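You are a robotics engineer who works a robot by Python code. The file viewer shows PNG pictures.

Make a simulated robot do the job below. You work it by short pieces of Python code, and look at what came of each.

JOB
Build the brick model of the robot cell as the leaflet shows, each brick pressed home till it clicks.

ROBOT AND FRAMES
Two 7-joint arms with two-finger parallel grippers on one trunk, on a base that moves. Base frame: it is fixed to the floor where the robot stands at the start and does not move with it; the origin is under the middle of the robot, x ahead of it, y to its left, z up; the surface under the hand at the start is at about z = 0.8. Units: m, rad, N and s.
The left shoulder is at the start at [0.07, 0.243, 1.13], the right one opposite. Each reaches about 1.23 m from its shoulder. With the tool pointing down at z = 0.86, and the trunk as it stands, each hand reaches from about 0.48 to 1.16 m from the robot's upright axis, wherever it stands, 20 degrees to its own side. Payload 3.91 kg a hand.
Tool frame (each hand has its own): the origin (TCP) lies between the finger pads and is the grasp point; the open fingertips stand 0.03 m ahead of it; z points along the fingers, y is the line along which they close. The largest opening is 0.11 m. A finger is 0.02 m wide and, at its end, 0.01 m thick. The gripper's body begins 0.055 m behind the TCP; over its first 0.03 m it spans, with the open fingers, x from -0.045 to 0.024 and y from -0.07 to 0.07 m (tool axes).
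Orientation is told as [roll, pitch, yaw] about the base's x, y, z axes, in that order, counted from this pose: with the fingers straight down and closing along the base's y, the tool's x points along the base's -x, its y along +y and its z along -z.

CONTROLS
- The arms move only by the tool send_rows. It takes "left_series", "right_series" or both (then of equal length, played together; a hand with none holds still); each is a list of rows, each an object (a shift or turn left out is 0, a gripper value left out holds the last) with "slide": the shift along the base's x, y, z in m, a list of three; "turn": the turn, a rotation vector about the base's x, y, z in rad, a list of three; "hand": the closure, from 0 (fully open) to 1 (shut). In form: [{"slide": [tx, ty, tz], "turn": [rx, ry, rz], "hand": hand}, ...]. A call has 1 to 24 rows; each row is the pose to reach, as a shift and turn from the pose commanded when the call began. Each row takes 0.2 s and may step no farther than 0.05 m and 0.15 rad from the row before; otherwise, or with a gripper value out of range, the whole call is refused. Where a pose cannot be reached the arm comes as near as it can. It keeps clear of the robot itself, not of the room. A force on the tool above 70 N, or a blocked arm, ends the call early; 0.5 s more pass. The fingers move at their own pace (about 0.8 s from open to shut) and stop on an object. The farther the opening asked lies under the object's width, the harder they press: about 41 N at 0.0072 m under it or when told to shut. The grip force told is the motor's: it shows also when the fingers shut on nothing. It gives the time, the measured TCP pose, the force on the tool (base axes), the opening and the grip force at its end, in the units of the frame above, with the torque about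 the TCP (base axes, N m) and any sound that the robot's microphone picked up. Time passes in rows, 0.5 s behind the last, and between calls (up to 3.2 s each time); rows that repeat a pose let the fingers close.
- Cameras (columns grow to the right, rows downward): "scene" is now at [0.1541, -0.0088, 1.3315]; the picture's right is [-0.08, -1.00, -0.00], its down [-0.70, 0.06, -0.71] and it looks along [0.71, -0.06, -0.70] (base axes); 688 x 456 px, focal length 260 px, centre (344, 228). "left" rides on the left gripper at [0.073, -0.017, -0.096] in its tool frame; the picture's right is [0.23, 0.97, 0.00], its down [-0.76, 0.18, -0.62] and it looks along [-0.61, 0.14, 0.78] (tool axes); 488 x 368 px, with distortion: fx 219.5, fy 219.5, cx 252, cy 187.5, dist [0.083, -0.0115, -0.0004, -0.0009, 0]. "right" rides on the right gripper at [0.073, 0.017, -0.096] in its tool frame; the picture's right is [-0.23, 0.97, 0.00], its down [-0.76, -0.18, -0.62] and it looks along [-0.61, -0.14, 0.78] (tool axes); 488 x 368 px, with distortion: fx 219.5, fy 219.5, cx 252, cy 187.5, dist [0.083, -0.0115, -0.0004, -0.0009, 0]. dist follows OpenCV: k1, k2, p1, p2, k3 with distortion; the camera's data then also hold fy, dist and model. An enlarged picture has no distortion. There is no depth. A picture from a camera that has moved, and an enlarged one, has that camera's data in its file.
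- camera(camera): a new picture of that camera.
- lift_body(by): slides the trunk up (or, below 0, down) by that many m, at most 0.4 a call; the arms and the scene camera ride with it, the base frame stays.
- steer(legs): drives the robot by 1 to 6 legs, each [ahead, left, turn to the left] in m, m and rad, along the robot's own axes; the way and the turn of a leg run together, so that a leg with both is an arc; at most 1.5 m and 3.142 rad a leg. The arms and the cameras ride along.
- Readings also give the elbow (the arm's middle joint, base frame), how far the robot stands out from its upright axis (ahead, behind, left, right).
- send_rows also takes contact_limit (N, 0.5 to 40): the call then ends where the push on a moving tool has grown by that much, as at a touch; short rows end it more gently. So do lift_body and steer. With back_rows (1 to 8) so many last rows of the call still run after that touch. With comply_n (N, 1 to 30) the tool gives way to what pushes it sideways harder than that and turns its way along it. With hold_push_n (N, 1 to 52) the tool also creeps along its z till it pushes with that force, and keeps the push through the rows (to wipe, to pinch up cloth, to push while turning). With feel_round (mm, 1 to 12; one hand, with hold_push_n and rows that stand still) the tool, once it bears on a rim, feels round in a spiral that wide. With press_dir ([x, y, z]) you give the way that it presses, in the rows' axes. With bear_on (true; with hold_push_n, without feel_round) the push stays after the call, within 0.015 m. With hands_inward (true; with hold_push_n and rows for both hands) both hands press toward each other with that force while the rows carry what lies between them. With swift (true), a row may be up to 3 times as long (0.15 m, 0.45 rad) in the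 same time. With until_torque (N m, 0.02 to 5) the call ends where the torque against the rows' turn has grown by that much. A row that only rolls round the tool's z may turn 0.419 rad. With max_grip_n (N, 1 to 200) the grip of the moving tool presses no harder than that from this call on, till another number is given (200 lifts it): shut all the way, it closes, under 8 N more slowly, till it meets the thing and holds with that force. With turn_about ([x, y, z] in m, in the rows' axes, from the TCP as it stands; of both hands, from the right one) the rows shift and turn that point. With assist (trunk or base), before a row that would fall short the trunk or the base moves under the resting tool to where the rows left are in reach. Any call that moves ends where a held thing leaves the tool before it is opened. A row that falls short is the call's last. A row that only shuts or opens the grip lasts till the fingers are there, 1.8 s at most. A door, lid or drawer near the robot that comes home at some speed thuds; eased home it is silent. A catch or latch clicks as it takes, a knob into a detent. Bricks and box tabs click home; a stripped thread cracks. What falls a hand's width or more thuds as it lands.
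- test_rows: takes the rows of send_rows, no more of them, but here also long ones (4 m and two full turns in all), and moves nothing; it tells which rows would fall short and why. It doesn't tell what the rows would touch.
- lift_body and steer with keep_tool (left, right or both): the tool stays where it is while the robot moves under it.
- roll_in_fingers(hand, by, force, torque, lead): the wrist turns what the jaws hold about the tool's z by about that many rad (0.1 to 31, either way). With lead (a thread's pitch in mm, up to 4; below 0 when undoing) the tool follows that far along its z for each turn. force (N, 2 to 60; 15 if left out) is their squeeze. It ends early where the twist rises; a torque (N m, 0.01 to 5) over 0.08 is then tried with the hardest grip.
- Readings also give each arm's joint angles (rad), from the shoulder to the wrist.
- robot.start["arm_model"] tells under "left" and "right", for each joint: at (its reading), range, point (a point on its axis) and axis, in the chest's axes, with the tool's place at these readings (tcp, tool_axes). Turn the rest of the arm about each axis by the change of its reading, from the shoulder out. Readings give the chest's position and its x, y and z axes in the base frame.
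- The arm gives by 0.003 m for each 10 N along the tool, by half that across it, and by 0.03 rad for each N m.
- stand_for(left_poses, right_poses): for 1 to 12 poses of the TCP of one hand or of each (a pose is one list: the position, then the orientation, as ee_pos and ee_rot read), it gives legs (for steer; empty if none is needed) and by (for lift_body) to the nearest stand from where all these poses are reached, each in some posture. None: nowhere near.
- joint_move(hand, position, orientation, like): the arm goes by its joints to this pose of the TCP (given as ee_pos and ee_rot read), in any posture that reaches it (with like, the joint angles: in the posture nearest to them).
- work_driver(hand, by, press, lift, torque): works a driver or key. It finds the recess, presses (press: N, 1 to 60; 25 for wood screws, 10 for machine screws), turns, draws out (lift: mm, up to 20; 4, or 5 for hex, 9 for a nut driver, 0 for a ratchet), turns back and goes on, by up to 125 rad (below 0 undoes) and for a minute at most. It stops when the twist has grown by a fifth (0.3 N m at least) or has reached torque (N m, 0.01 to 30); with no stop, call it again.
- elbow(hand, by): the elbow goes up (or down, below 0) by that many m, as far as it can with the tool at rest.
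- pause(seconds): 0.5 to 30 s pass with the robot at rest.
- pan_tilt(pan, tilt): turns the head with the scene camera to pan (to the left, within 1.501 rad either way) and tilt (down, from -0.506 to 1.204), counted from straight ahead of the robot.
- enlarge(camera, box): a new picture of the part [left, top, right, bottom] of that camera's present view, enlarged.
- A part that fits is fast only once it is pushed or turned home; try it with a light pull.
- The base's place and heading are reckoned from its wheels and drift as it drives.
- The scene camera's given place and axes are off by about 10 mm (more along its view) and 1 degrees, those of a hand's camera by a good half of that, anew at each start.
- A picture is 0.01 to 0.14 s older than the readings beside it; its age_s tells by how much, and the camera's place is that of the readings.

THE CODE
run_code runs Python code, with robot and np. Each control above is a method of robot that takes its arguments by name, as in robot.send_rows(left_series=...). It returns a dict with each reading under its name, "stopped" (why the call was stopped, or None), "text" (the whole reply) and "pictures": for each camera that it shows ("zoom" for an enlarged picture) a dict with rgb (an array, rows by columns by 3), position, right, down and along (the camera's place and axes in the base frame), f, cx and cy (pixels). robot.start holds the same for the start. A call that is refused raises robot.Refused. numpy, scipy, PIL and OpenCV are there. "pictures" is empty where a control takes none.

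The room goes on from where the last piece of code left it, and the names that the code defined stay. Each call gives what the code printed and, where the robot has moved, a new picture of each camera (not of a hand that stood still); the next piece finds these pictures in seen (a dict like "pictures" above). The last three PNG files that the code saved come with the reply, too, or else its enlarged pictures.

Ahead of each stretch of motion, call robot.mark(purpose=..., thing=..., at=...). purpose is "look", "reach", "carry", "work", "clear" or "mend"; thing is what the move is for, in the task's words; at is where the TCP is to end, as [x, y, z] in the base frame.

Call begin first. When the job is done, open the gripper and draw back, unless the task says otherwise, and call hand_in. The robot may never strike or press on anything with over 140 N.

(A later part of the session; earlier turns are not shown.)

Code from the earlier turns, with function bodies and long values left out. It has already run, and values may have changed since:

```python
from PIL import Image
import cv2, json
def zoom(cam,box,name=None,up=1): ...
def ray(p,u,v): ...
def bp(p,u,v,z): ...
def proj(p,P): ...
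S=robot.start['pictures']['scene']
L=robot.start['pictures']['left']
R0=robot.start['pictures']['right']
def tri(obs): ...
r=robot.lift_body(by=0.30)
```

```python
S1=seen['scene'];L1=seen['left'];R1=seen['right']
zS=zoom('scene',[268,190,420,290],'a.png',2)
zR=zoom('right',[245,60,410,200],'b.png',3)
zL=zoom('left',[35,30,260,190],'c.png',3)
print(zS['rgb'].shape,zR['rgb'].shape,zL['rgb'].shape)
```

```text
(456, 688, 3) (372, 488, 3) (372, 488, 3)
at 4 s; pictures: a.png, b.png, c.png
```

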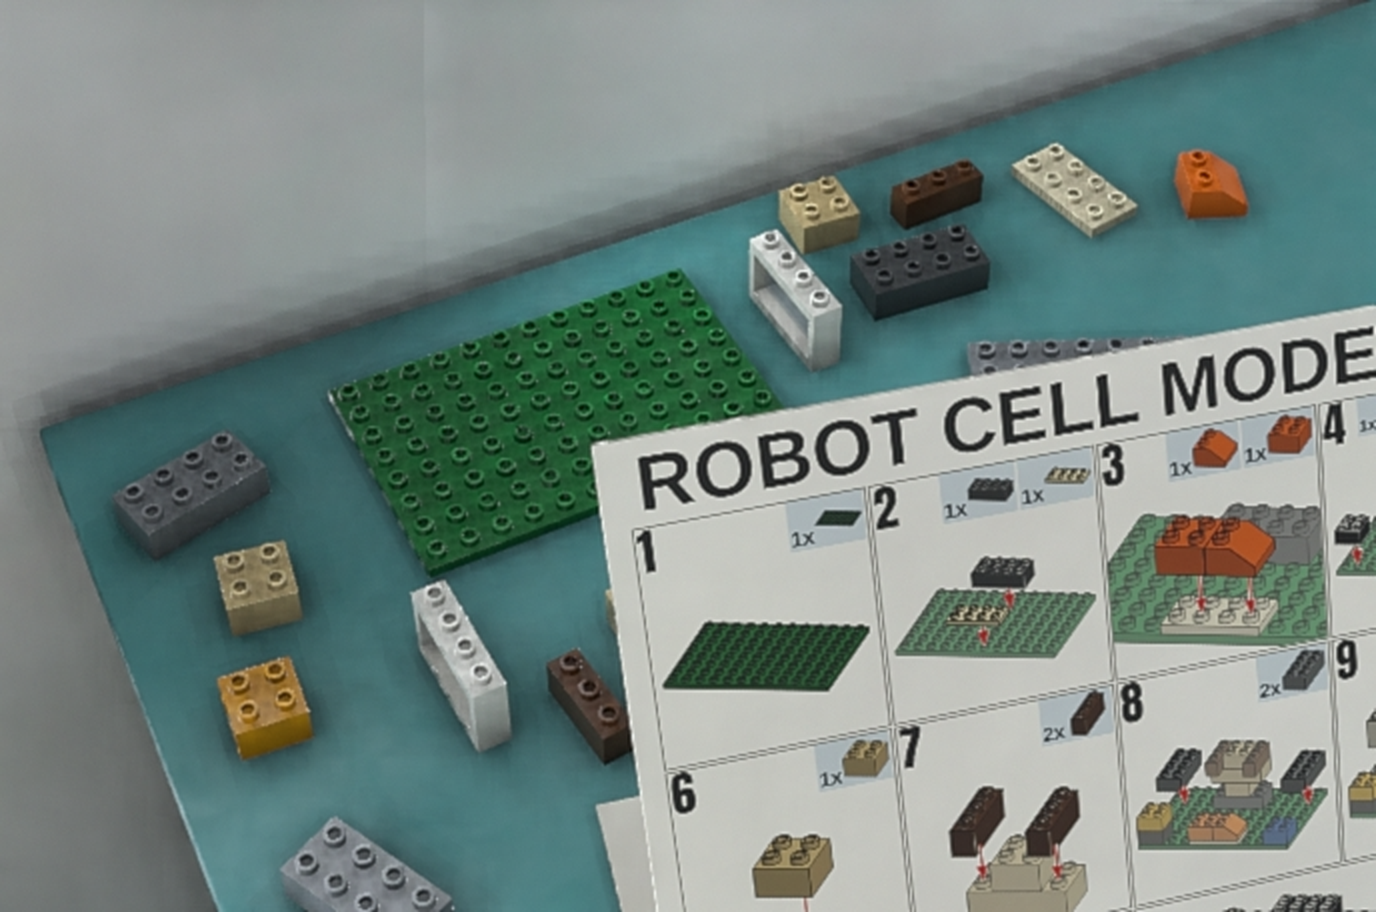

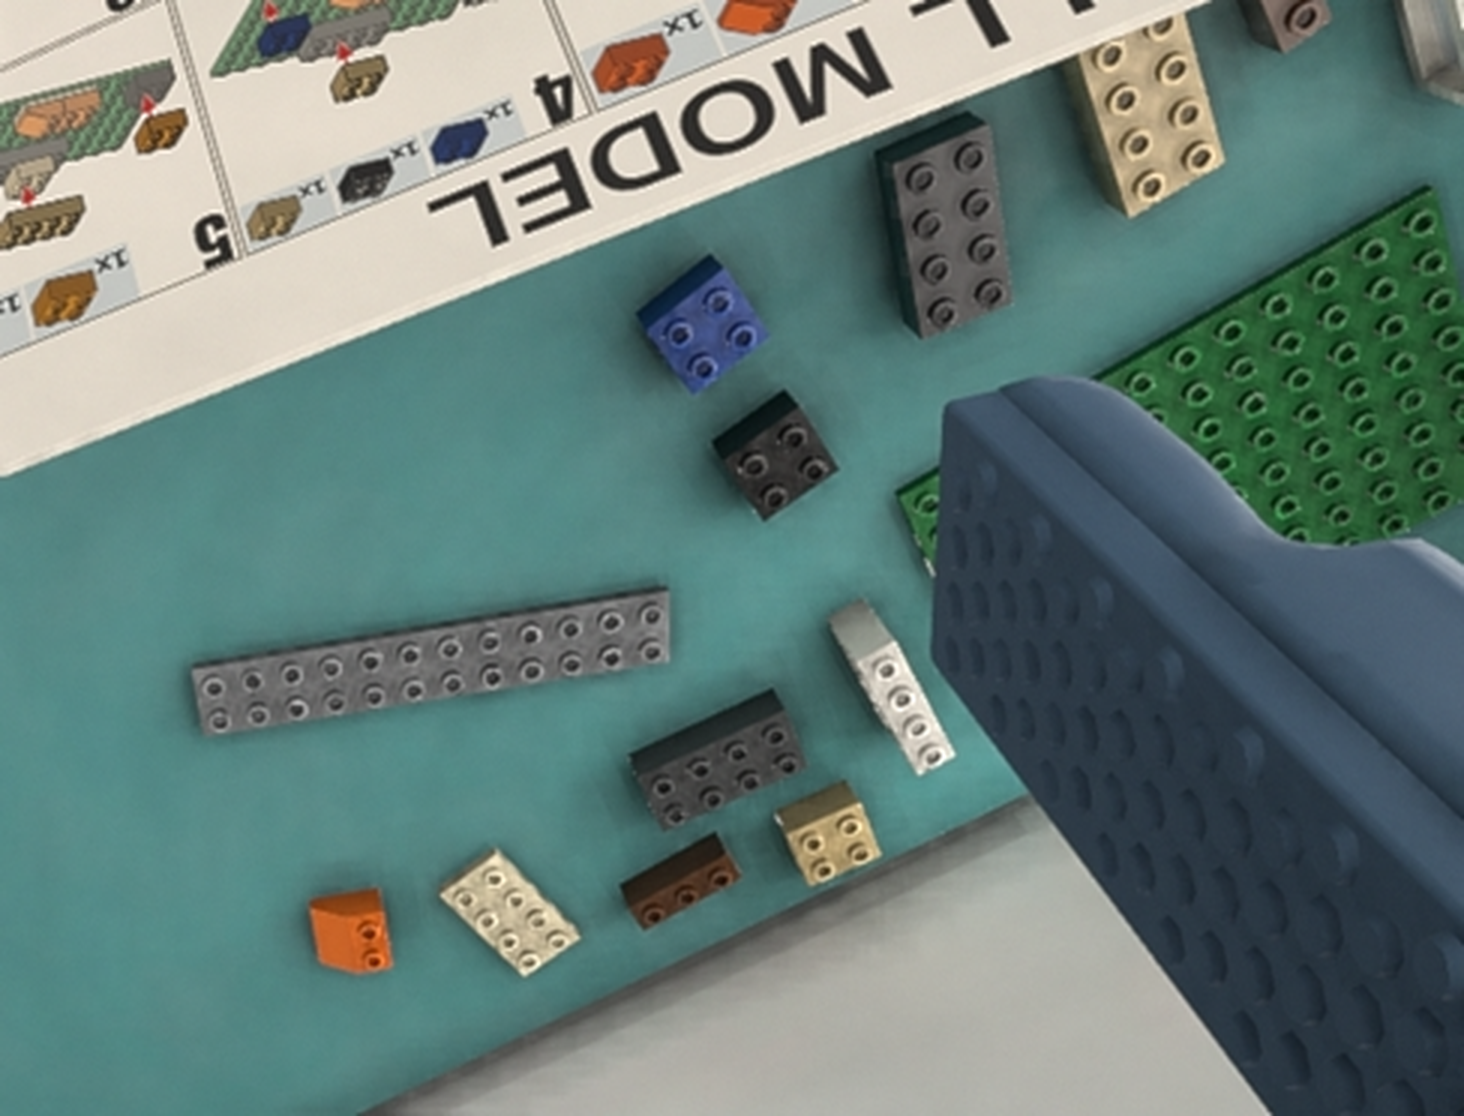

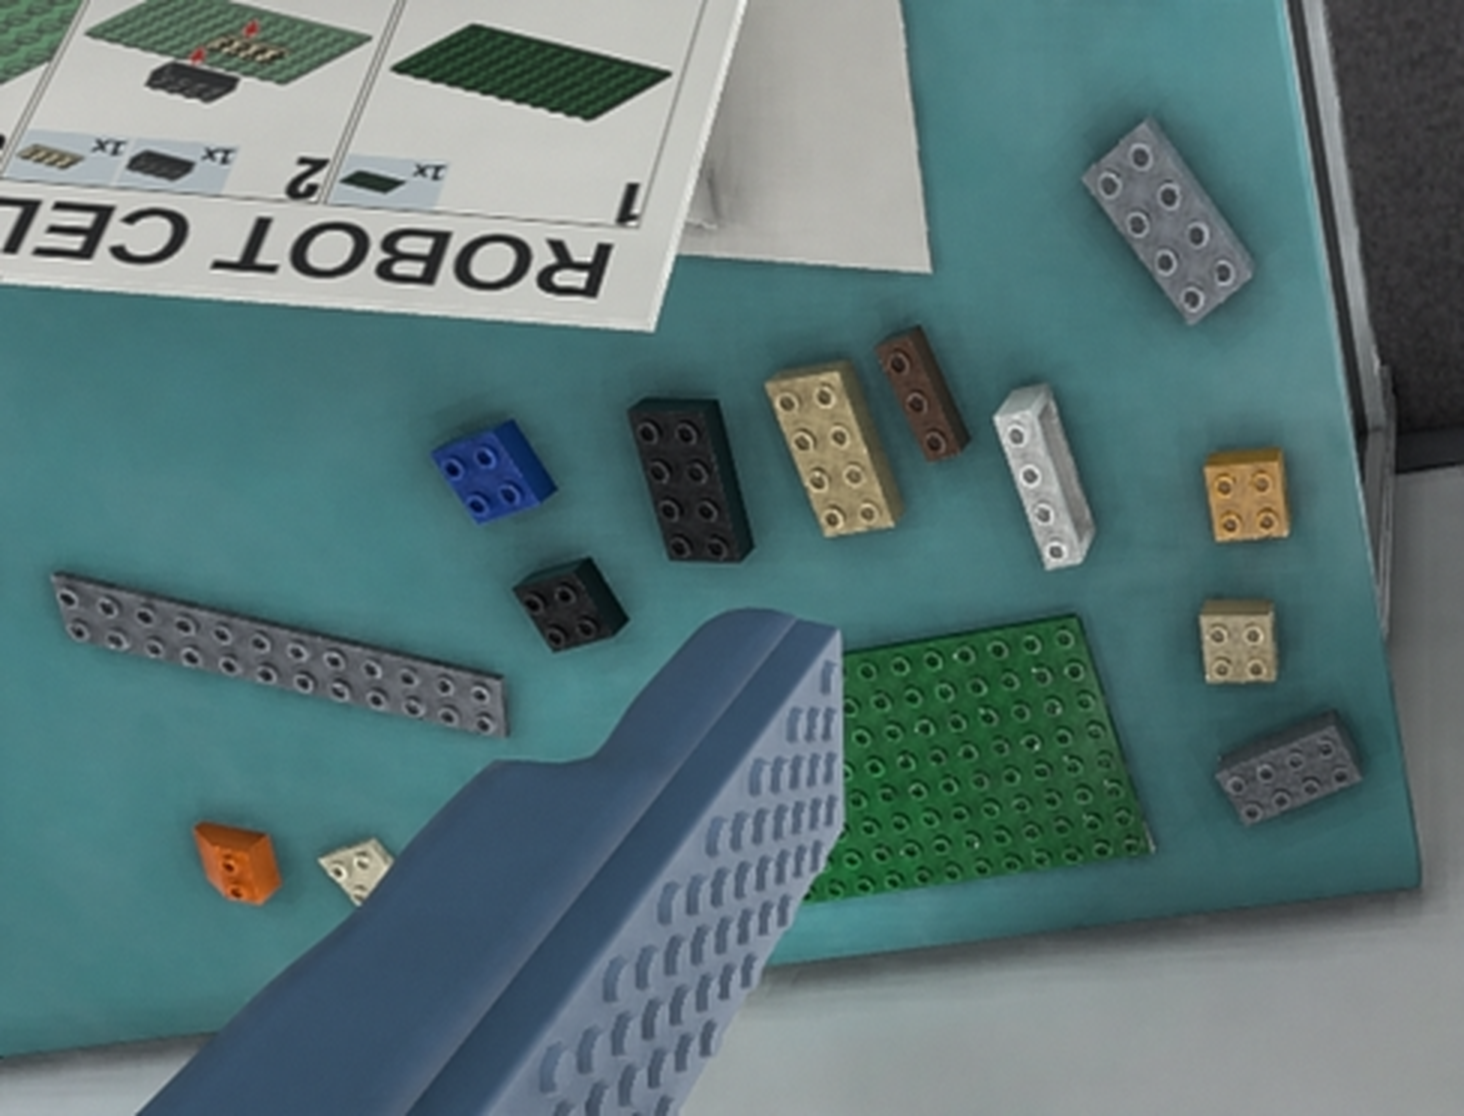

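```python
def o(z,k,u,v): return (z,u/k,v/k)
print('plate00',tri([o(zS,2,436,548),o(zL,3,1065,637),o(zR,3,1420,222)]))
print('plate07',tri([o(zS,2,349,391),o(zL,3,1130,843)]))
print('slope',tri([o(zS,2,1198,157),o(zL,3,236,890),o(zR,3,373,960)]))
print('leafTL',tri([o(zS,2,593,442),o(zL,3,655,331),(S,328.5,142)]))
print('leafTR',tri([(S1,463,215.5),(R1,224,125),(S,501,123)]))
print('tablecorner',tri([o(zS,2,41,433),o(zL,3,1420,886),(S,256,179)]))
print('foot',tri([o(zS,2,597,806),o(zL,3,932,273),(L,136,108)]))
zt=0.81
for uv in [(349,391),(674,276),(436,548)]: print(bp(zS,uv[0]/2,uv[1]/2,zt))
```

```text
plate00 (array([0.8553, 0.0594, 0.8114]), [array([-11.3,   6.8]), array([-8. ,  1.2]), array([-0.4,  1.7])])
plate07 (array([0.9629, 0.1011, 0.8057]), [array([-10.2,   7. ]), array([-7.4,  2.7])])
slope (array([ 1.0907, -0.3455,  0.8125]), [array([-10.8,   9.1]), array([-8.5,  1.8]), array([-1.5,  2.6])])
leafTL (array([ 0.6822, -0.015 ,  1.0663]), [array([-8.1,  3. ]), array([-13.6,   2. ]), array([-1.3,  1.7])])
leafTR (array([ 0.7327, -0.4269,  1.0797]), [array([-1.3,  1.2]), array([-1.4,  0.6]), array([ 0.7, -1.5])])
tablecorner (array([0.9521, 0.2463, 0.806 ]), [array([-8.9,  2.7]), array([-10.1,   1.2]), array([-2. ,  0.7])])
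foot (array([ 0.7235, -0.0076,  0.7912]), [array([-10.2,   8.2]), array([-6.3,  4.4]), array([-1.7, -0.8])])
[0.9674 0.091  0.81  ]
[ 1.0364 -0.0728  0.81  ]
[0.8637 0.0493 0.81  ]
at 4 s; pictures: none, as the robot has not moved
```

```python
from scipy.spatial.transform import Rotation as Rot
from scipy.optimize import least_squares
AM=robot.start['arm_model']
R_down=np.array([[-1,0,0],[0,1,0],[0,0,-1.]])
def rot_of(rpy): return Rot.from_euler('xyz',rpy).as_matrix()@R_down
def rpy_of(R): return Rot.from_matrix(R@R_down.T).as_euler('xyz')
def rv(v): return Rot.from_rotvec(v).as_matrix()
def Rz(t): c,s=np.cos(t),np.sin(t); return np.array([[c,-s,0],[s,c,0],[0,0,1.]])
def fk(hand,q):
    m=AM[hand]; R=np.eye(3); t=np.zeros(3); pts=[];axs=[]
    for i in range(7):
        p=np.array(m['point'][i]);a=np.array(m['axis'][i]);a=a/np.linalg.norm(a)
        pts.append(R@p+t);axs.append(R@a)
        th=q[i]-m['at'][i]; K=np.array([[0,-a[2],a[1]],[a[2],0,-a[0]],[-a[1],a[0],0]])
        Ri=np.eye(3)+np.sin(th)*K+(1-np.cos(th))*K@K
        t=t+R@(p-Ri@p); R=R@Ri
    return R@np.array(m['tcp'])+t, R@np.array(m['tool_axes']).T, np.array(pts), np.array(axs)
def jac(hand,q):
    p,R,pts,axs=fk(hand,q)
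    return np.vstack([np.cross(axs,p-pts).T,axs.T]),p,R,pts
def ik(hand,q,pt,Rt,it=40):
    q=np.array(q,float)
    for _ in range(it):
        J,p,R,pts=jac(hand,q)
        e=np.r_[pt-p,Rot.from_matrix(Rt@R.T).as_rotvec()]
        if np.linalg.norm(e)<1e-5: break
        dq=J.T@np.linalg.solve(J@J.T+1e-5*np.eye(6),e)
        n=np.abs(dq).max()
        q+=dq*min(1,0.2/n)
    return q,np.linalg.norm(e)
print(fk('left',r['left_joint angles'])[:3])
# table frame
TO=np.array([0.362,0.015,0]); TH=np.radians(21.0)
def t2b(a,b,z): return TO+Rz(TH)@np.array([a,b,0])+[0,0,z]
def b2t(P): return Rz(-TH)@(np.array(P)-TO)
rough={}
for n,(z_,k,u,v,h) in dict(G1=(zL,3,1283,782,.82),T1=(zL,3,1238,652,.82),Y=(zL,3,1247,504,.82),G2=(zL,3,1165,228,.82),W1=(zL,3,1037,493,.84),B1=(zL,3,917,403,.82),T4=(zL,3,828,458,.82),K1=(zL,3,683,490,.82),U=(zL,3,482,480,.82),K2=(zL,3,560,615,.82),P12=(zL,3,280,660,.81),
    W4=(zR,3,908,713,.84),K3=(zR,3,725,776,.82),T2=(zR,3,837,848,.82),B2=(zR,3,686,897,.82),P4=(zR,3,512,920,.81),SL=(zR,3,355,945,.82),W2=(S1,1,320,308,.84),O=(S1,1,320,325,.82),W3=(S1,1,339,344,.84)).items():
    rough[n]=bp(z_,u/k,v/k,h); print(n,rough[n],b2t(rough[n]))
for P in [bp(zR,1030/3,797/3,.8),bp(zR,365/3,1113/3,.8),bp(zL,1420/3,886/3,.8),bp(zL,0,1057/3,.8),bp(zS,41/2,433/2,.8),bp(zS,1370/2,2/2,.8)]: print('edge',b2t(P))
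print(b2t([0.6822,-0.015,1.0663]),b2t([0.7327,-0.4269,1.0797]),b2t(bp(S,338,405,0)),b2t(bp(S,500,313,0)))
```

```text
(array([ 0.5954,  0.1789, -0.0299]), array([[-0.9999, -0.0014,  0.0145],
       [-0.0013,  1.    ,  0.0005],
       [-0.0145,  0.0005, -0.9999]]), array([[ 0.0601,  0.1569,  0.0011],
       [ 0.0602,  0.2436,  0.001 ],
       [ 0.1671,  0.3655, -0.0046],
       [ 0.4429,  0.6273, -0.0043],
       [ 0.5146,  0.4912,  0.0525],
       [ 0.5927,  0.1788,  0.16  ],
       [ 0.5935,  0.1788,  0.105 ]]))
G1 [0.8964 0.1806 0.82  ] [ 0.5582 -0.0369  0.82  ]
T1 [0.8362 0.1487 0.82  ] [ 0.4906 -0.0451  0.82  ]
Y [0.7695 0.1417 0.82  ] [ 0.4258 -0.0278  0.82  ]
G2 [0.6729 0.0934 0.82  ] [ 0.3184 -0.0383  0.82  ]
W1 [0.7783 0.0566 0.84  ] [ 0.4036 -0.1104  0.84  ]
B1 [0.7602 0.0022 0.82  ] [ 0.3672 -0.1547  0.82  ]
T4 [ 0.7912 -0.0336  0.82  ] [ 0.3832 -0.1992  0.82  ]
K1 [ 0.8189 -0.0939  0.82  ] [ 0.3876 -0.2654  0.82  ]
U [ 0.8342 -0.1768  0.82  ] [ 0.3721 -0.3483  0.82  ]
K2 [ 0.8888 -0.1509  0.82  ] [ 0.4324 -0.3437  0.82  ]
P12 [ 0.9465 -0.2845  0.81  ] [ 0.4383 -0.489   0.81  ]
W4 [ 0.9933 -0.1179  0.84  ] [ 0.5418 -0.3503  0.84  ]
K3 [ 1.0195 -0.1847  0.82  ] [ 0.5422 -0.4221  0.82  ]
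T2 [ 1.0671 -0.1387  0.82  ] [ 0.6032 -0.3962  0.82  ]
B2 [ 1.0783 -0.2033  0.82  ] [ 0.5905 -0.4605  0.82  ]
P4 [ 1.0807 -0.2783  0.81  ] [ 0.5658 -0.5314  0.81  ]
SL [ 1.0708 -0.3493  0.82  ] [ 0.5312 -0.5941  0.82  ]
W2 [0.5866 0.0357 0.84  ] [ 0.2171 -0.0612  0.84  ]
O [0.5381 0.0378 0.82  ] [ 0.1725 -0.0418  0.82  ]
W3 [ 0.4656 -0.0189  0.84  ] [ 0.0845 -0.0688  0.84  ]
edge [ 0.6411 -0.3166  0.8   ]
edge [ 0.6381 -0.6475  0.8   ]
edge [0.6374 0.0199 0.8   ]
edge [ 0.64   -0.7948  0.8   ]
edge [ 0.6396 -0.0045  0.8   ]
edge [ 0.6444 -0.7988  0.8   ]
[ 0.2882 -0.1428  1.0663] [ 0.1877 -0.5454  1.0797] [ 0.0446 -0.0372  0.    ] [ 0.0469 -1.0132  0.    ]
at 4 s; pictures: none, as the robot has not moved
```

```python
zA=zoom('scene',[90,0,330,175],'a.png',2)
zB=zoom('scene',[420,0,660,160],'b.png',2)
def chest(r): return np.array(r['chest position']),np.array(r['chest axes']).T
cp,cR=chest(r)
for hand,z_,nm in (('left',zA,'a.png'),('right',zB,'b.png')):
    p,R,pts,axs=fk(hand,r[hand+'_joint angles'])
    print(hand,cp+cR@p,r[hand+'_ee_pos'],(cp+cR@pts.T.T@np.eye(3) if False else cp+(cR@pts.T).T))
    im=np.array(Image.open(nm)).copy()
    W=cp+cR@pts[5]; ax=cR@axs[5]
    e1=np.cross(ax,[0,0,1]);e1/=np.linalg.norm(e1);e2=np.cross(ax,e1)
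    for s in(-.04,0,.04):
        C=np.array([W+s*ax+0.055*(np.cos(t)*e1+np.sin(t)*e2) for t in np.linspace(0,6.29,40)])
        cv2.polylines(im,[(proj(z_,C)*2).astype(np.int32)],False,(255,0,0),1)
    T=np.array(r[hand+'_ee_pos']);Rt=rot_of(r[hand+'_ee_rot'])
    for zz in(-.055,-.085,-.115):
        C=np.array([T+Rt@[x,y,zz] for x,y in[(-.045,-.07),(.024,-.07),(.024,.07),(-.045,.07),(-.045,-.07)]])
        cv2.polylines(im,[(proj(z_,C)*2).astype(np.int32)],False,(255,255,0),1)
    for y in(-.055,.055):
        C=np.array([T+Rt@[x,y+np.sign(y)*d,.03] for x,d in[(-.01,0),(.01,0),(.01,.01),(-.01,.01),(-.01,0)]])
        cv2.polylines(im,[(proj(z_,C)*2).astype(np.int32)],False,(255,255,0),1)
    Image.fromarray(im).save(nm)
```

```text
left [0.6073 0.1773 1.3933] [0.618, 0.1753, 1.3882] [[0.0722 0.1553 1.4291]
 [0.0723 0.242  1.4291]
 [0.1791 0.3639 1.4227]
 [0.455  0.6257 1.4207]
 [0.5272 0.4896 1.4768]
 [0.6063 0.1771 1.5832]
 [0.6066 0.1771 1.5282]]
right [ 0.6479 -0.3523  1.3822] [0.6582, -0.3524, 1.3761] [[ 0.0722 -0.1564  1.4291]
 [ 0.0722 -0.243   1.4291]
 [ 0.1484 -0.3838  1.4026]
 [ 0.3569 -0.6984  1.3557]
 [ 0.47   -0.6026  1.426 ]
 [ 0.6465 -0.3522  1.5723]
 [ 0.6469 -0.3523  1.5173]]
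at 4 s; pictures: a.png, b.png
```

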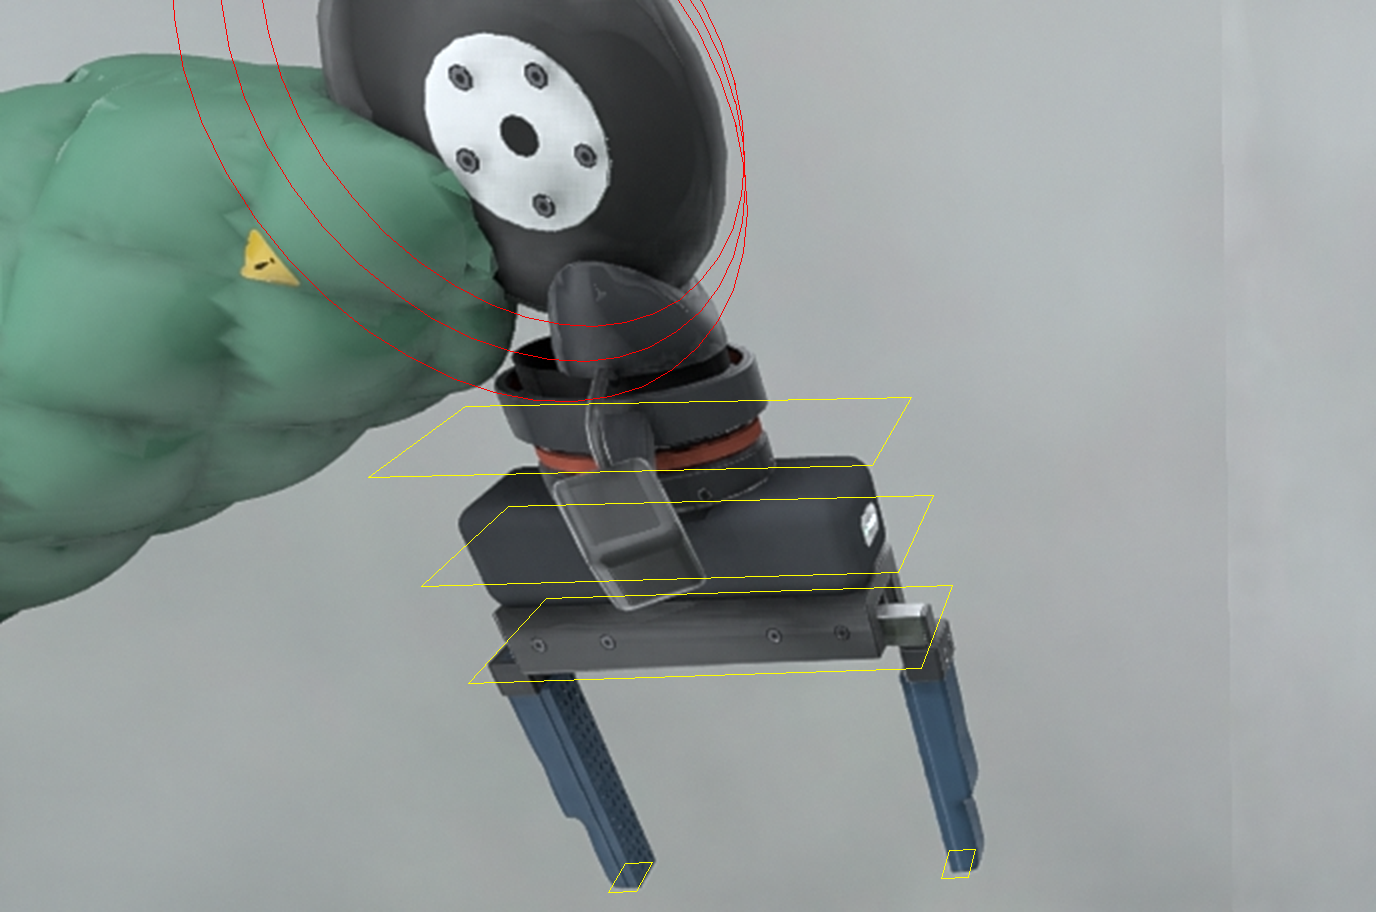

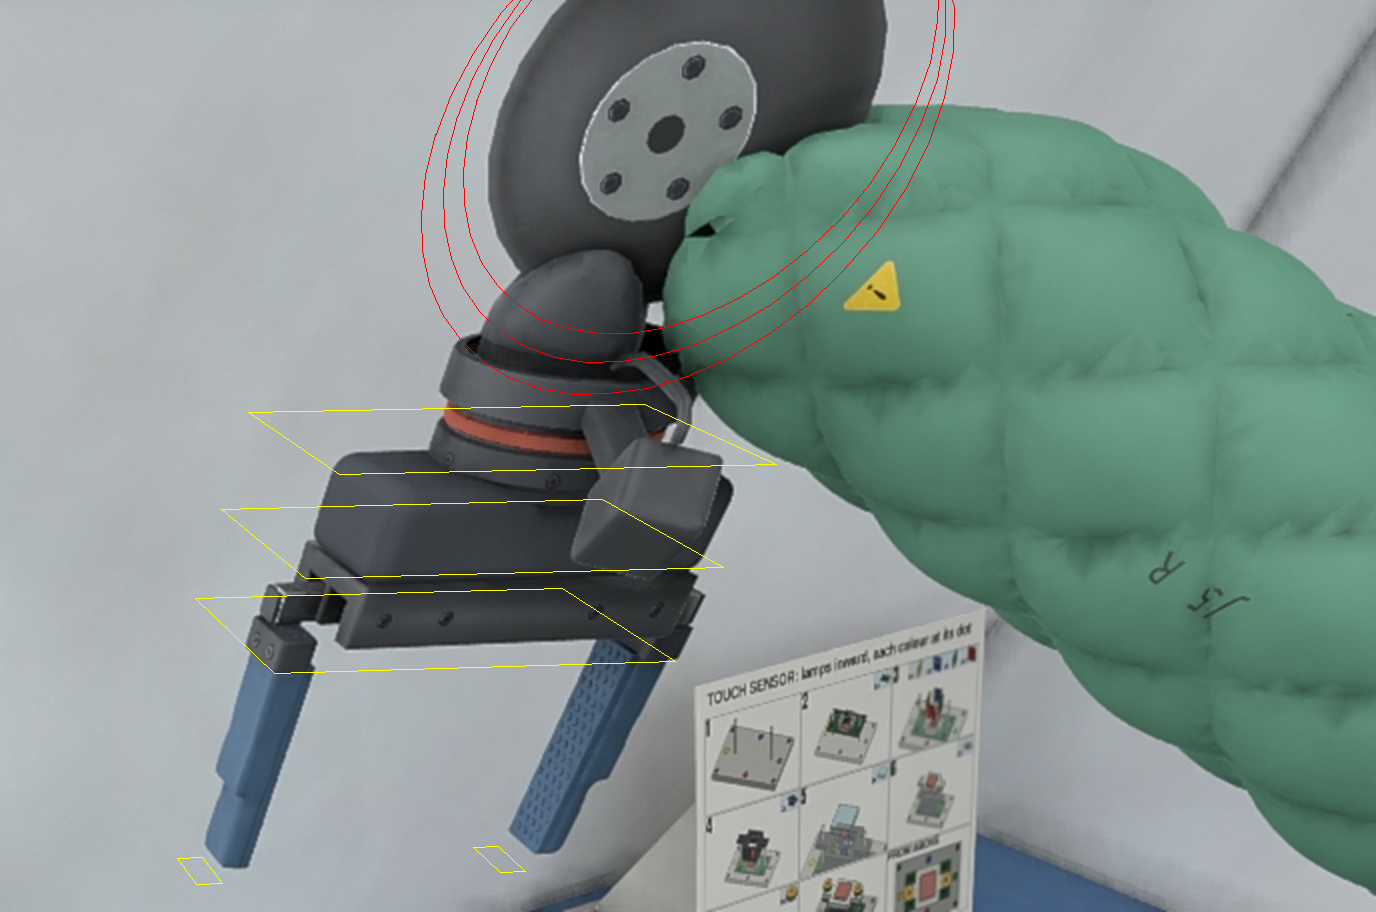

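```python
import time
def swivel(hand,pts):
    s,e,w=pts[1],pts[3],pts[5]; n=(w-s)/np.linalg.norm(w-s)
    side=np.cross([0,0,1],n); side/=np.linalg.norm(side); up=np.cross(n,side)
    if hand=='right': side=-side
    d=e-s; return np.arctan2(d@up,d@side)
def ik_sw(hand,q0,pt,Rt,phi):
    lo,hi=np.array(AM[hand]['range']).T
    def f(q):
        p,R,pts,_=fk(hand,q)
        return np.r_[(p-pt)*3,Rot.from_matrix(Rt@R.T).as_rotvec(),0.3*(swivel(hand,pts)-phi)]
    s=least_squares(f,np.clip(q0,lo+.01,hi-.01),bounds=(lo,hi),max_nfev=40)
    return s.x,np.linalg.norm(s.fun[:6]),s.fun[6]/.3
leafq=np.array([[0.144,-0.116,.8],[0.057,-0.542,.8],[0.188,-0.5454,1.08],[0.288,-0.135,1.08]])
uu,vv=np.meshgrid(np.linspace(0,1,25),np.linspace(0,1,15))
leafP=((1-uu)*(1-vv))[...,None]*leafq[0]+(uu*(1-vv))[...,None]*leafq[1]+(uu*vv)[...,None]*leafq[2]+((1-uu)*vv)[...,None]*leafq[3]
leafP=leafP.reshape(-1,3)
def segd(P,a,b):
    d=b-a;t=np.clip((P-a)@d/(d@d),0,1);return np.linalg.norm(P-a-t[:,None]*d,axis=1).min()
tg={k:b2t(v) for k,v in rough.items()}
tg.update(pl1=np.array([.57,-.135,.82]),pl2=np.array([.57,-.30,.82]),pl3=np.array([.49,-.3,.82]),pl4=np.array([.57,-.21,.93]))
def evalstand(hand,a,b,h,z,phi,names=None):
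    cR_=Rz(h);cp_=np.array([a,b,z])+cR_@[0.011,0,0]
    q=np.array(AM[hand]['at']);out={}
    for n in (names or tg):
        P=tg[n].copy();P[2]+=0.015
        Rt=cR_.T@R_down
        q1,e,ds=ik_sw(hand,q,cR_.T@(P-cp_),Rt,phi)
        pts=cp_+fk(hand,q1)[2]@cR_.T
        cl=min(segd(leafP,pts[3],pts[5]),segd(leafP,pts[1],pts[3]))-0.07
        lo,hi=np.array(AM[hand]['range']).T
        out[n]=(e,ds,cl,0.65-pts[3][0]-0.09,np.minimum(q1-lo,hi-q1).min(),q1)
    return out
t0=time.time()
names=['G1','W3','O','B1','K1','U','P12','SL','B2','pl1','pl2']
for hand,a,b,h,z in [('left',-.35,-.3,-30,1.43),('left',-.35,-.2,-40,1.43),('left',-.33,-.1,-50,1.43),('right',-.35,-.1,0,1.43),('right',-.35,0,10,1.43)]:
  for phi in(20,55):
    o_=evalstand(hand,a,b,np.radians(h),z,np.radians(phi),names)
    print(hand,a,b,h,z,phi,' '.join(f"{n}:{'X' if v[0]>2e-3 else ''}{v[2]:.2f}/{v[4]:.2f}" for n,v in o_.items()))
print(time.time()-t0, np.degrees(swivel('left',fk('left',r['left_joint angles'])[2])),np.degrees(swivel('right',fk('right',r['right_joint angles'])[2])))
```

```text
left -0.35 -0.3 -30 1.43 20 G1:0.18/0.62 W3:0.11/0.15 O:0.05/0.30 B1:0.00/0.63 K1:0.01/0.62 U:0.03/0.54 P12:0.09/0.54 SL:0.13/0.58 B2:0.13/0.63 pl1:0.14/0.74 pl2:0.11/0.67
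left -0.35 -0.3 -30 1.43 55 G1:X0.18/0.00 W3:X0.11/0.00 O:X0.05/0.00 B1:X0.00/0.00 K1:X0.04/0.00 U:X0.05/0.00 P12:0.13/0.00 SL:0.18/0.00 B2:0.19/0.00 pl1:X0.16/0.00 pl2:X0.16/0.00
left -0.35 -0.2 -40 1.43 20 G1:0.20/0.77 W3:0.11/0.11 O:0.05/0.25 B1:0.01/0.59 K1:0.03/0.65 U:0.04/0.57 P12:0.11/0.57 SL:0.14/0.61 B2:0.14/0.66 pl1:0.16/0.88 pl2:0.13/0.71
left -0.35 -0.2 -40 1.43 55 G1:X0.20/0.00 W3:X0.11/0.00 O:X0.05/0.00 B1:X0.01/0.00 K1:X0.05/0.00 U:X0.06/0.00 P12:X0.13/0.00 SL:0.18/0.00 B2:0.20/0.00 pl1:X0.17/0.00 pl2:X0.17/0.00
left -0.33 -0.1 -50 1.43 20 G1:0.21/0.90 W3:0.11/0.08 O:0.05/0.20 B1:0.02/0.54 K1:0.04/0.67 U:0.05/0.59 P12:0.12/0.60 SL:0.15/0.64 B2:0.16/0.69 pl1:0.18/0.96 pl2:0.16/0.77
left -0.33 -0.1 -50 1.43 55 G1:X0.21/0.00 W3:X0.10/0.00 O:X0.05/0.00 B1:X0.02/0.00 K1:X0.06/0.00 U:X0.06/0.00 P12:X0.14/0.00 SL:0.18/0.00 B2:0.21/0.00 pl1:X0.19/0.00 pl2:X0.19/0.00
right -0.35 -0.1 0 1.43 20 G1:0.06/0.44 W3:0.07/0.27 O:0.02/0.33 B1:-0.00/0.46 K1:0.03/0.50 U:0.02/0.53 P12:0.05/0.53 SL:0.10/0.16 B2:0.10/0.25 pl1:0.08/0.55 pl2:0.10/0.51
right -0.35 -0.1 0 1.43 55 G1:0.09/0.00 W3:X0.10/0.00 O:X0.04/0.00 B1:0.01/0.00 K1:0.04/0.00 U:X0.04/0.00 P12:X0.10/0.00 SL:0.15/0.00 B2:0.15/0.00 pl1:0.12/0.00 pl2:0.14/0.00
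right -0.35 0 10 1.43 20 G1:0.09/0.58 W3:0.07/0.27 O:0.02/0.34 B1:-0.00/0.53 K1:0.02/0.61 U:0.01/0.70 P12:0.03/0.37 SL:0.08/0.01 B2:0.09/0.15 pl1:0.10/0.61 pl2:0.10/0.47
right -0.35 0 10 1.43 55 G1:0.12/0.00 W3:X0.08/0.00 O:X0.03/0.00 B1:X0.01/0.00 K1:X0.04/0.00 U:X0.04/0.00 P12:X0.09/0.00 SL:X0.13/0.00 B2:0.16/0.01 pl1:0.14/0.00 pl2:0.15/0.00
14.891054391860962 -13.16311074850478 -21.894865203758858
at 4 s; pictures: none, as the robot has not moved
```

```python
def srs(sh,W,phi,left=True):
    d=np.linalg.norm(W-sh);l1,l2=0.542,0.503
    if d>1.03 or d<0.40: return None
    n=(W-sh)/d;side=np.cross([0,0,1],n);side/=np.linalg.norm(side);up=np.cross(n,side)
    if not left: side=-side
    x=(d*d+l1*l1-l2*l2)/(2*d);rr=np.sqrt(l1*l1-x*x)
    return sh+n*x+rr*(np.cos(phi)*side+np.sin(phi)*up)
top=leafP[leafP[:,2]>0.93]
res=[]
for a in np.arange(-.25,.25,.05):
  for b in np.arange(-.3,.4,.05):
    for z in(1.25,1.35,1.43,1.48):
        sh=np.array([a,b,z]);m=9;mw=9;dm=0
        for n in ['SL','B2','G1','W3','O','B1','K1','U','P12','pl1','pl2']:
            W=tg[n]+[0,0,.205]; E=srs(sh,W,np.radians(10)); dm=max(dm,np.linalg.norm(W-sh))
            if E is None: m=-1;break
            if n!='O': m=min(m,segd(top,E,W+(E-W)*0.15)-.07,segd(top,sh,E)-.08)
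            mw=min(mw,.65-E[0]-.09)
        if m>-1 and mw>.03: res.append((m,mw,dm,a,b,z))
res.sort(reverse=True)
for x in res[:25]: print(np.round(x,3))
```

```text
[ 0.045  0.031  1.009 -0.     0.2    1.35 ]
[ 0.04   0.044  1.    -0.     0.15   1.43 ]
[ 0.038  0.044  0.963 -0.     0.1    1.43 ]
[ 0.038  0.054  1.021 -0.     0.15   1.48 ]
[ 0.036  0.055  0.985 -0.     0.1    1.48 ]
[ 0.035  0.044  0.928 -0.     0.05   1.43 ]
[ 0.034  0.094  1.027 -0.05   0.15   1.43 ]
[ 0.033  0.054  0.951 -0.     0.05   1.48 ]
[ 0.032  0.094  0.992 -0.05   0.1    1.43 ]
[ 0.032  0.045  0.894 -0.    -0.     1.43 ]
[ 0.031  0.132  1.028 -0.1    0.15   1.35 ]
[ 0.03   0.105  1.013 -0.05   0.1    1.48 ]
[ 0.029  0.057  0.918 -0.    -0.     1.48 ]
[ 0.029  0.095  0.957 -0.05   0.05   1.43 ]
[ 0.027  0.104  0.98  -0.05   0.05   1.48 ]
[ 0.026  0.144  1.022 -0.1    0.1    1.43 ]
[ 0.025  0.097  0.925 -0.05  -0.     1.43 ]
[ 0.024  0.055  0.886 -0.    -0.05   1.48 ]
[ 0.023  0.109  0.948 -0.05  -0.     1.48 ]
[ 0.023  0.145  0.989 -0.1    0.05   1.43 ]
[ 0.023  0.181  1.025 -0.15   0.1    1.35 ]
[ 0.021  0.155  1.01  -0.1    0.05   1.48 ]
[ 0.02   0.095  0.893 -0.05  -0.05   1.43 ]
[ 0.02   0.184  0.992 -0.15   0.05   1.35 ]
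[ 0.019  0.149  0.957 -0.1   -0.     1.43 ]
at 4 s; pictures: none, as the robot has not moved
```

```python
robot.mark(purpose='look',thing='free room for turning the base',at=[0.618,0.175,1.388])
r2=robot.pan_tilt(pan=-1.45,tilt=0.85)
print(r2['head pan, tilt'])
```

```text
[-1.449, 0.85]
at 6 s; pictures: scene
```

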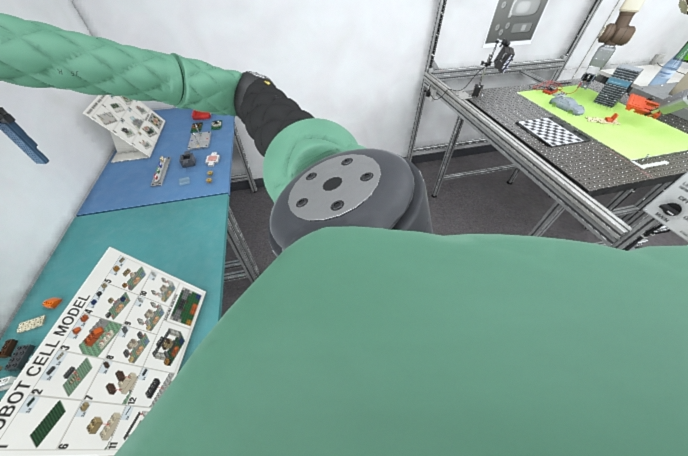

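```python
S2=seen['scene']
print(S2['position'])
for uv in [(598,193),(622,243),(425,78),(688,165)]:
    print(uv,[bp(S2,*uv,z) for z in(.75,.85,.95)])
for uv in [(432,194),(510,183),(230,190),(405,162)]: print(uv,bp(S2,*uv,0))
zoom('scene',[400,0,688,260],'a.png',2)
```

```text
[ 0.0751 -0.0891  1.624 ]
(598, 193) [array([-1.0994, -1.2526,  0.75  ]), array([-0.965 , -1.1195,  0.85  ]), array([-0.8306, -0.9864,  0.95  ])]
(622, 243) [array([-1.0339, -0.9178,  0.75  ]), array([-0.907, -0.823,  0.85 ]), array([-0.7801, -0.7282,  0.95  ])]
(425, 78) [array([-0.3464, -2.7328,  0.75  ]), array([-0.2982, -2.4303,  0.85  ]), array([-0.25  , -2.1278,  0.95  ])]
(688, 165) [array([-1.7476, -1.5838,  0.75  ]), array([-1.539 , -1.4128,  0.85  ]), array([-1.3305, -1.2418,  0.95  ])]
(432, 194) [-0.5339 -2.0279  0.    ]
(510, 183) [-1.3148 -2.2953  0.    ]
(230, 190) [ 1.3601 -1.8336  0.    ]
(405, 162) [-0.2978 -2.5135  0.    ]
at 6 s; pictures: a.png
```

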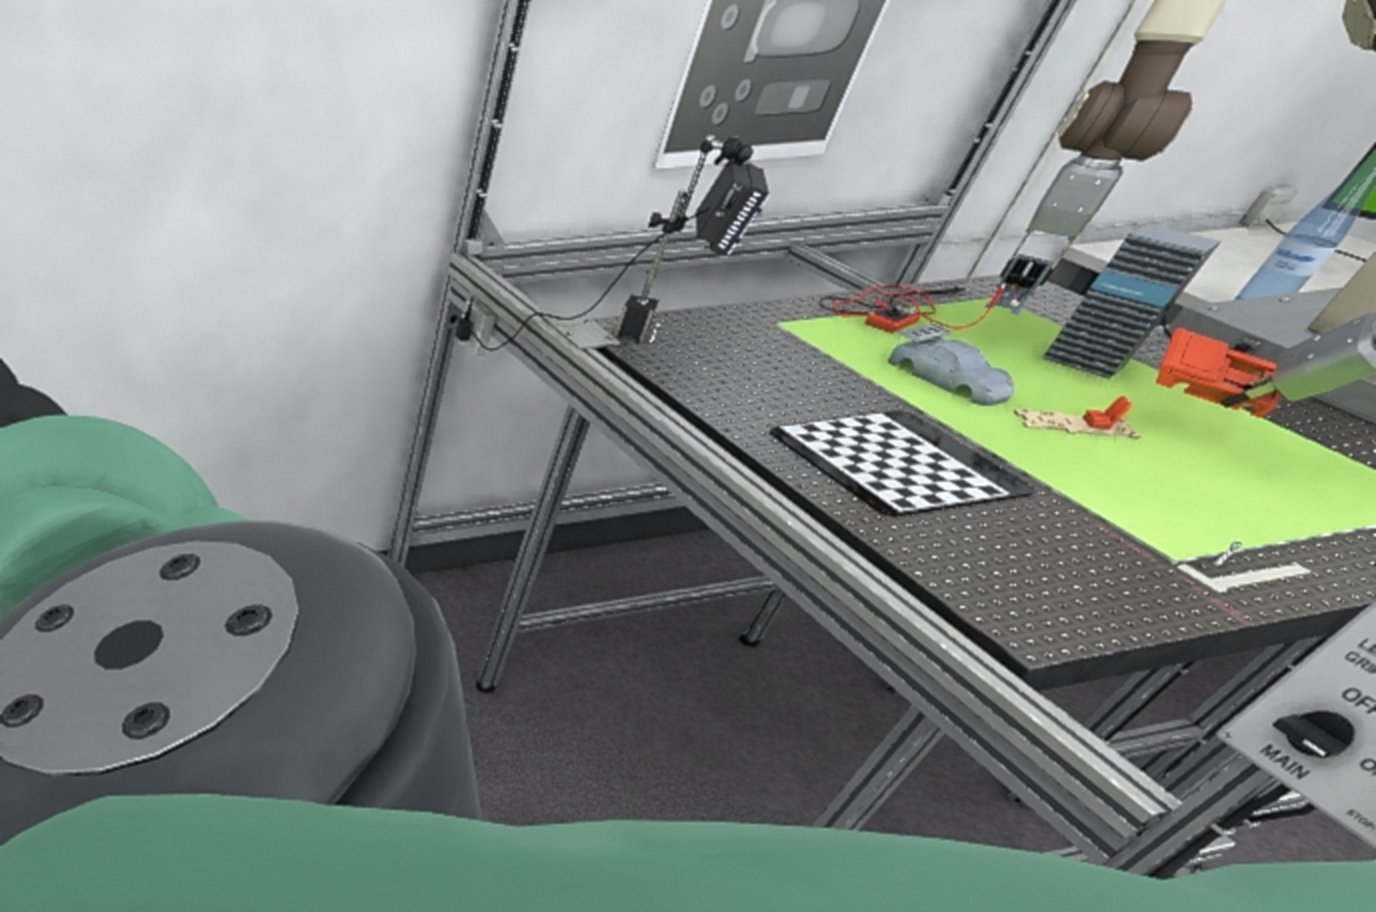

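```python
robot.mark(purpose='look',thing='base plate and table leg',at=[0.618,0.175,1.388])
r2=robot.pan_tilt(pan=0.6,tilt=1.0)
print(r2['head pan, tilt'])
```

```text
[0.6, 1.0]
at 9 s; pictures: scene
```

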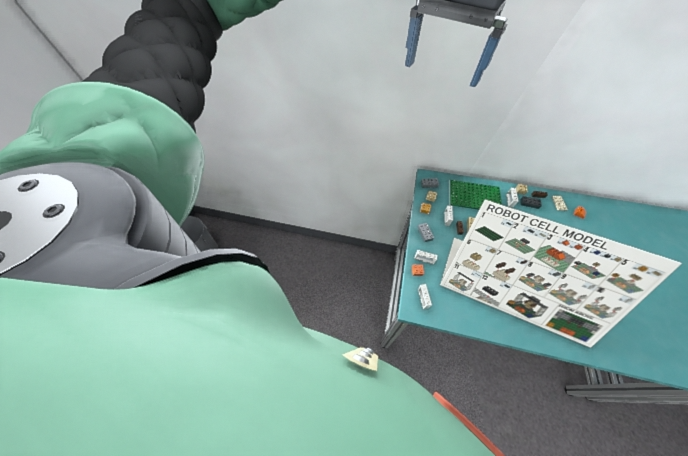

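```python
S3=seen['scene']
z3=zoom('scene',[400,215,500,315],'a.png',2)
def ang(z_,k,p,q,h):
    d=b2t(bp(z_,q[0]/k,q[1]/k,h))-b2t(bp(z_,p[0]/k,p[1]/k,h)); return np.degrees(np.arctan2(d[1],d[0])),np.linalg.norm(d)
for n,a_ in dict(G1=(zL,3,(1238,785),(1326,748),.822),T1=(zL,3,(1219,636),(1220,668),.822),Y=(zL,3,(1226,486),(1230,523),.822),G2=(zL,3,(1140,156),(1224,272),.822),W1=(zL,3,(1017,435),(1056,551),.842),B1=(zL,3,(898,363),(934,442),.822),T4=(zL,3,(787,402),(833,519),.822),K1=(zL,3,(649,432),(681,547),.822),U=(zL,3,(453,468),(479,503),.822),K2=(zL,3,(533,602),(555,636),.822),P12=(zL,3,(67,597),(481,693),.81),
   W4=(zR,3,(884,669),(930,756),.842),K3=(zR,3,(664,787),(776,736),.822),T2=(zR,3,(814,843),(850,828),.822),B2=(zR,3,(654,915),(720,878),.822),P4=(zR,3,(466,900),(530,961),.81),SL=(zR,3,(368,933),(373,960),.822),PL=(zS,2,(674,276),(349,391),.81)).items(): print(n,np.round(ang(*a_),3))
```

```text
G1 [106.544   0.047]
T1 [-10.411   0.015]
Y [-5.63   0.016]
G2 [28.407  0.049]
W1 [3.118 0.048]
B1 [7.972 0.032]
T4 [1.485 0.048]
K1 [-8.829  0.048]
U [12.835  0.016]
K2 [7.579 0.016]
P12 [66.984  0.176]
W4 [2.208 0.048]
K3 [86.058  0.048]
T2 [84.958  0.016]
B2 [93.749  0.032]
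P4 [10.177  0.048]
SL [-21.194   0.015]
PL [91.857  0.178]
at 9 s; pictures: a.png
```

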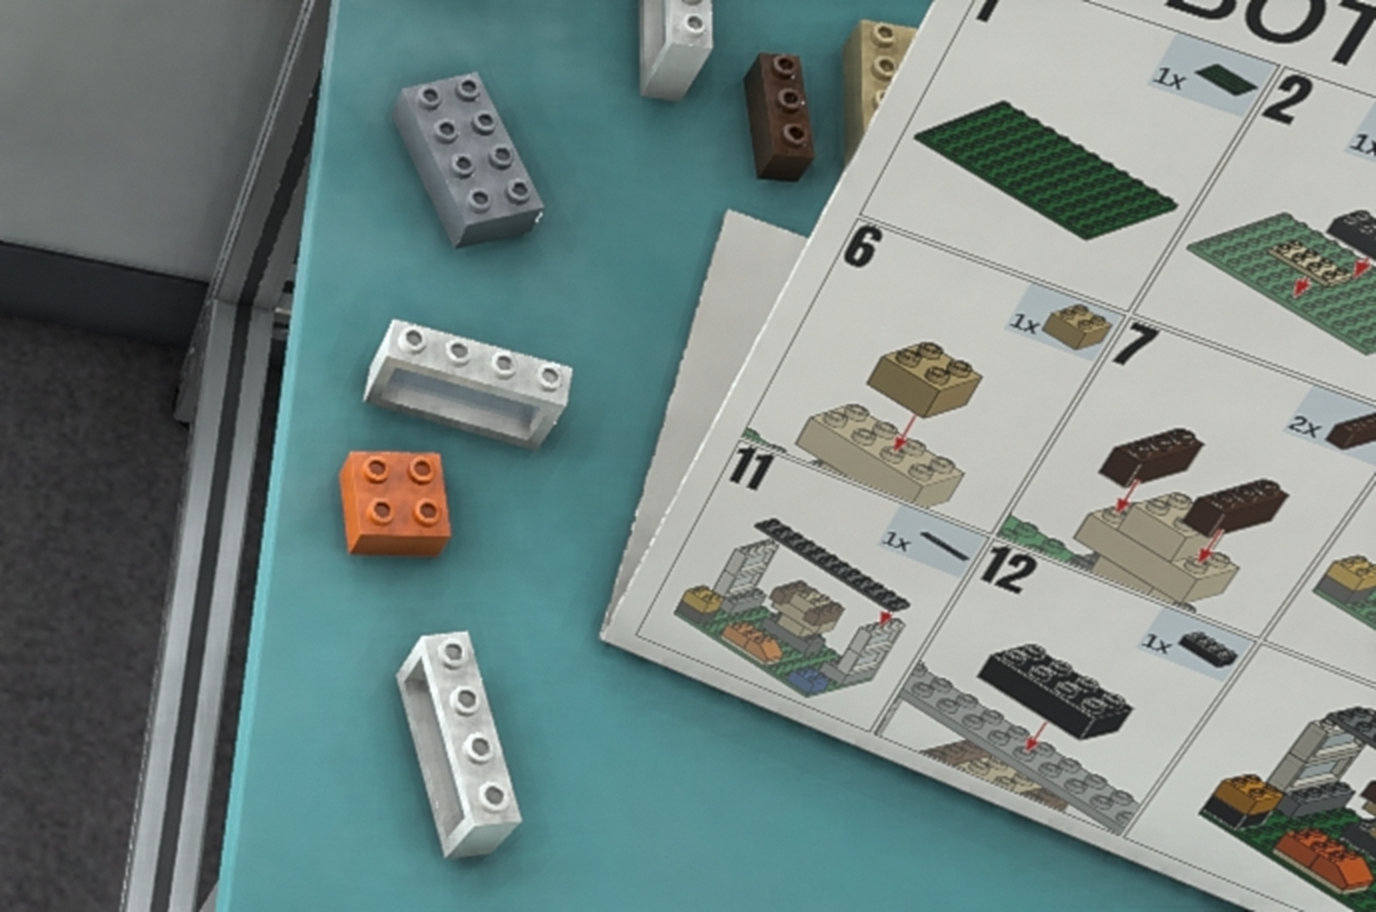

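```python
print('W2',ang(z3,2,(550,376),(413,339),.842),b2t(bp(z3,481/2,357/2,.842)))
print('O',ang(z3,2,(382,511),(376,469),.822),b2t(bp(z3,402/2,490/2,.822)))
print('W3',ang(z3,2,(494,797),(453,654),.842),b2t(bp(z3,473/2,724/2,.842)))
print('leaf',b2t(bp(z3,602/2,636/2,.8)),b2t(bp(z3,728/2,211/2,.8)))
x0,y0,h0=r['robot x, y, heading']
G=t2b(-0.35,0.02,0)[:2]; th=np.radians(-44)-h0
d=Rz(-h0)[:2,:2]@(G-[x0,y0])
V=np.array([[np.sin(th),-(1-np.cos(th))],[1-np.cos(th),np.sin(th)]])/th
v=np.linalg.solve(V,d); print(v,th)
robot.mark(purpose='reach',thing='stand for the base plate and bricks',at=list(map(float,t2b(0.07,-0.466,1.388))))
r=robot.steer(legs=[[float(v[0]),float(v[1]),float(th)]])
print(r['text'])
```

```text
W2 (np.float64(85.65408815176616), np.float64(0.04897758791437815)) [ 0.2273 -0.0633  0.842 ]
O (np.float64(12.5330532088307), np.float64(0.01615601205300219)) [ 0.1787 -0.0438  0.822 ]
W3 (np.float64(19.799941654937374), np.float64(0.048293621426637116)) [ 0.0906 -0.0696  0.842 ]
leaf [ 0.1496 -0.1216  0.8   ] [ 0.338  -0.1629  0.8   ]
[ 0.0643 -0.0775] -0.770944870877505
time: 11.2
left_ee_pos: [0.5961, -0.4013, 1.388]
left_ee_rot: [-0.001, 0.002, -0.777]
left_force: [0.0, 0.1, 0.0]
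left_torque: [0.01, 0.02, 0.01]
left_opening: 0.1101
left_grasp_force: 0.0
left_joint angles: [1.511, 0.852, -1.168, 2.155, -1.407, 1.89, -1.819]
left_elbow: [0.7925, 0.0324, 1.4218]
right_ee_pos: [0.2522, -0.8066, 1.3755]
right_ee_rot: [0.0, 0.003, -0.778]
right_force: [0.6, 0.0, -0.2]
right_torque: [0.05, 0.01, -0.01]
right_opening: 0.1102
right_grasp_force: 0.0
right_joint angles: [1.237, 1.049, -0.859, 2.058, -1.527, 2.014, -2.183]
right_elbow: [-0.2068, -0.8424, 1.3583]
trunk travel left (down, up): [-0.874, 0.066]
robot x, y, heading: [0.0293, -0.0931, -0.783]
stands out: [0.722, 0.27, 0.718, 0.794]
chest position: [0.0406, -0.1029, 1.4268]
chest axes: [[0.7112, -0.7029, -0.0087], [0.7029, 0.7113, -0.0002], [0.0063, -0.006, 1.0]]
head pan, tilt: [0.6, 1.0]
at 11 s; pictures: scene, right, left
```

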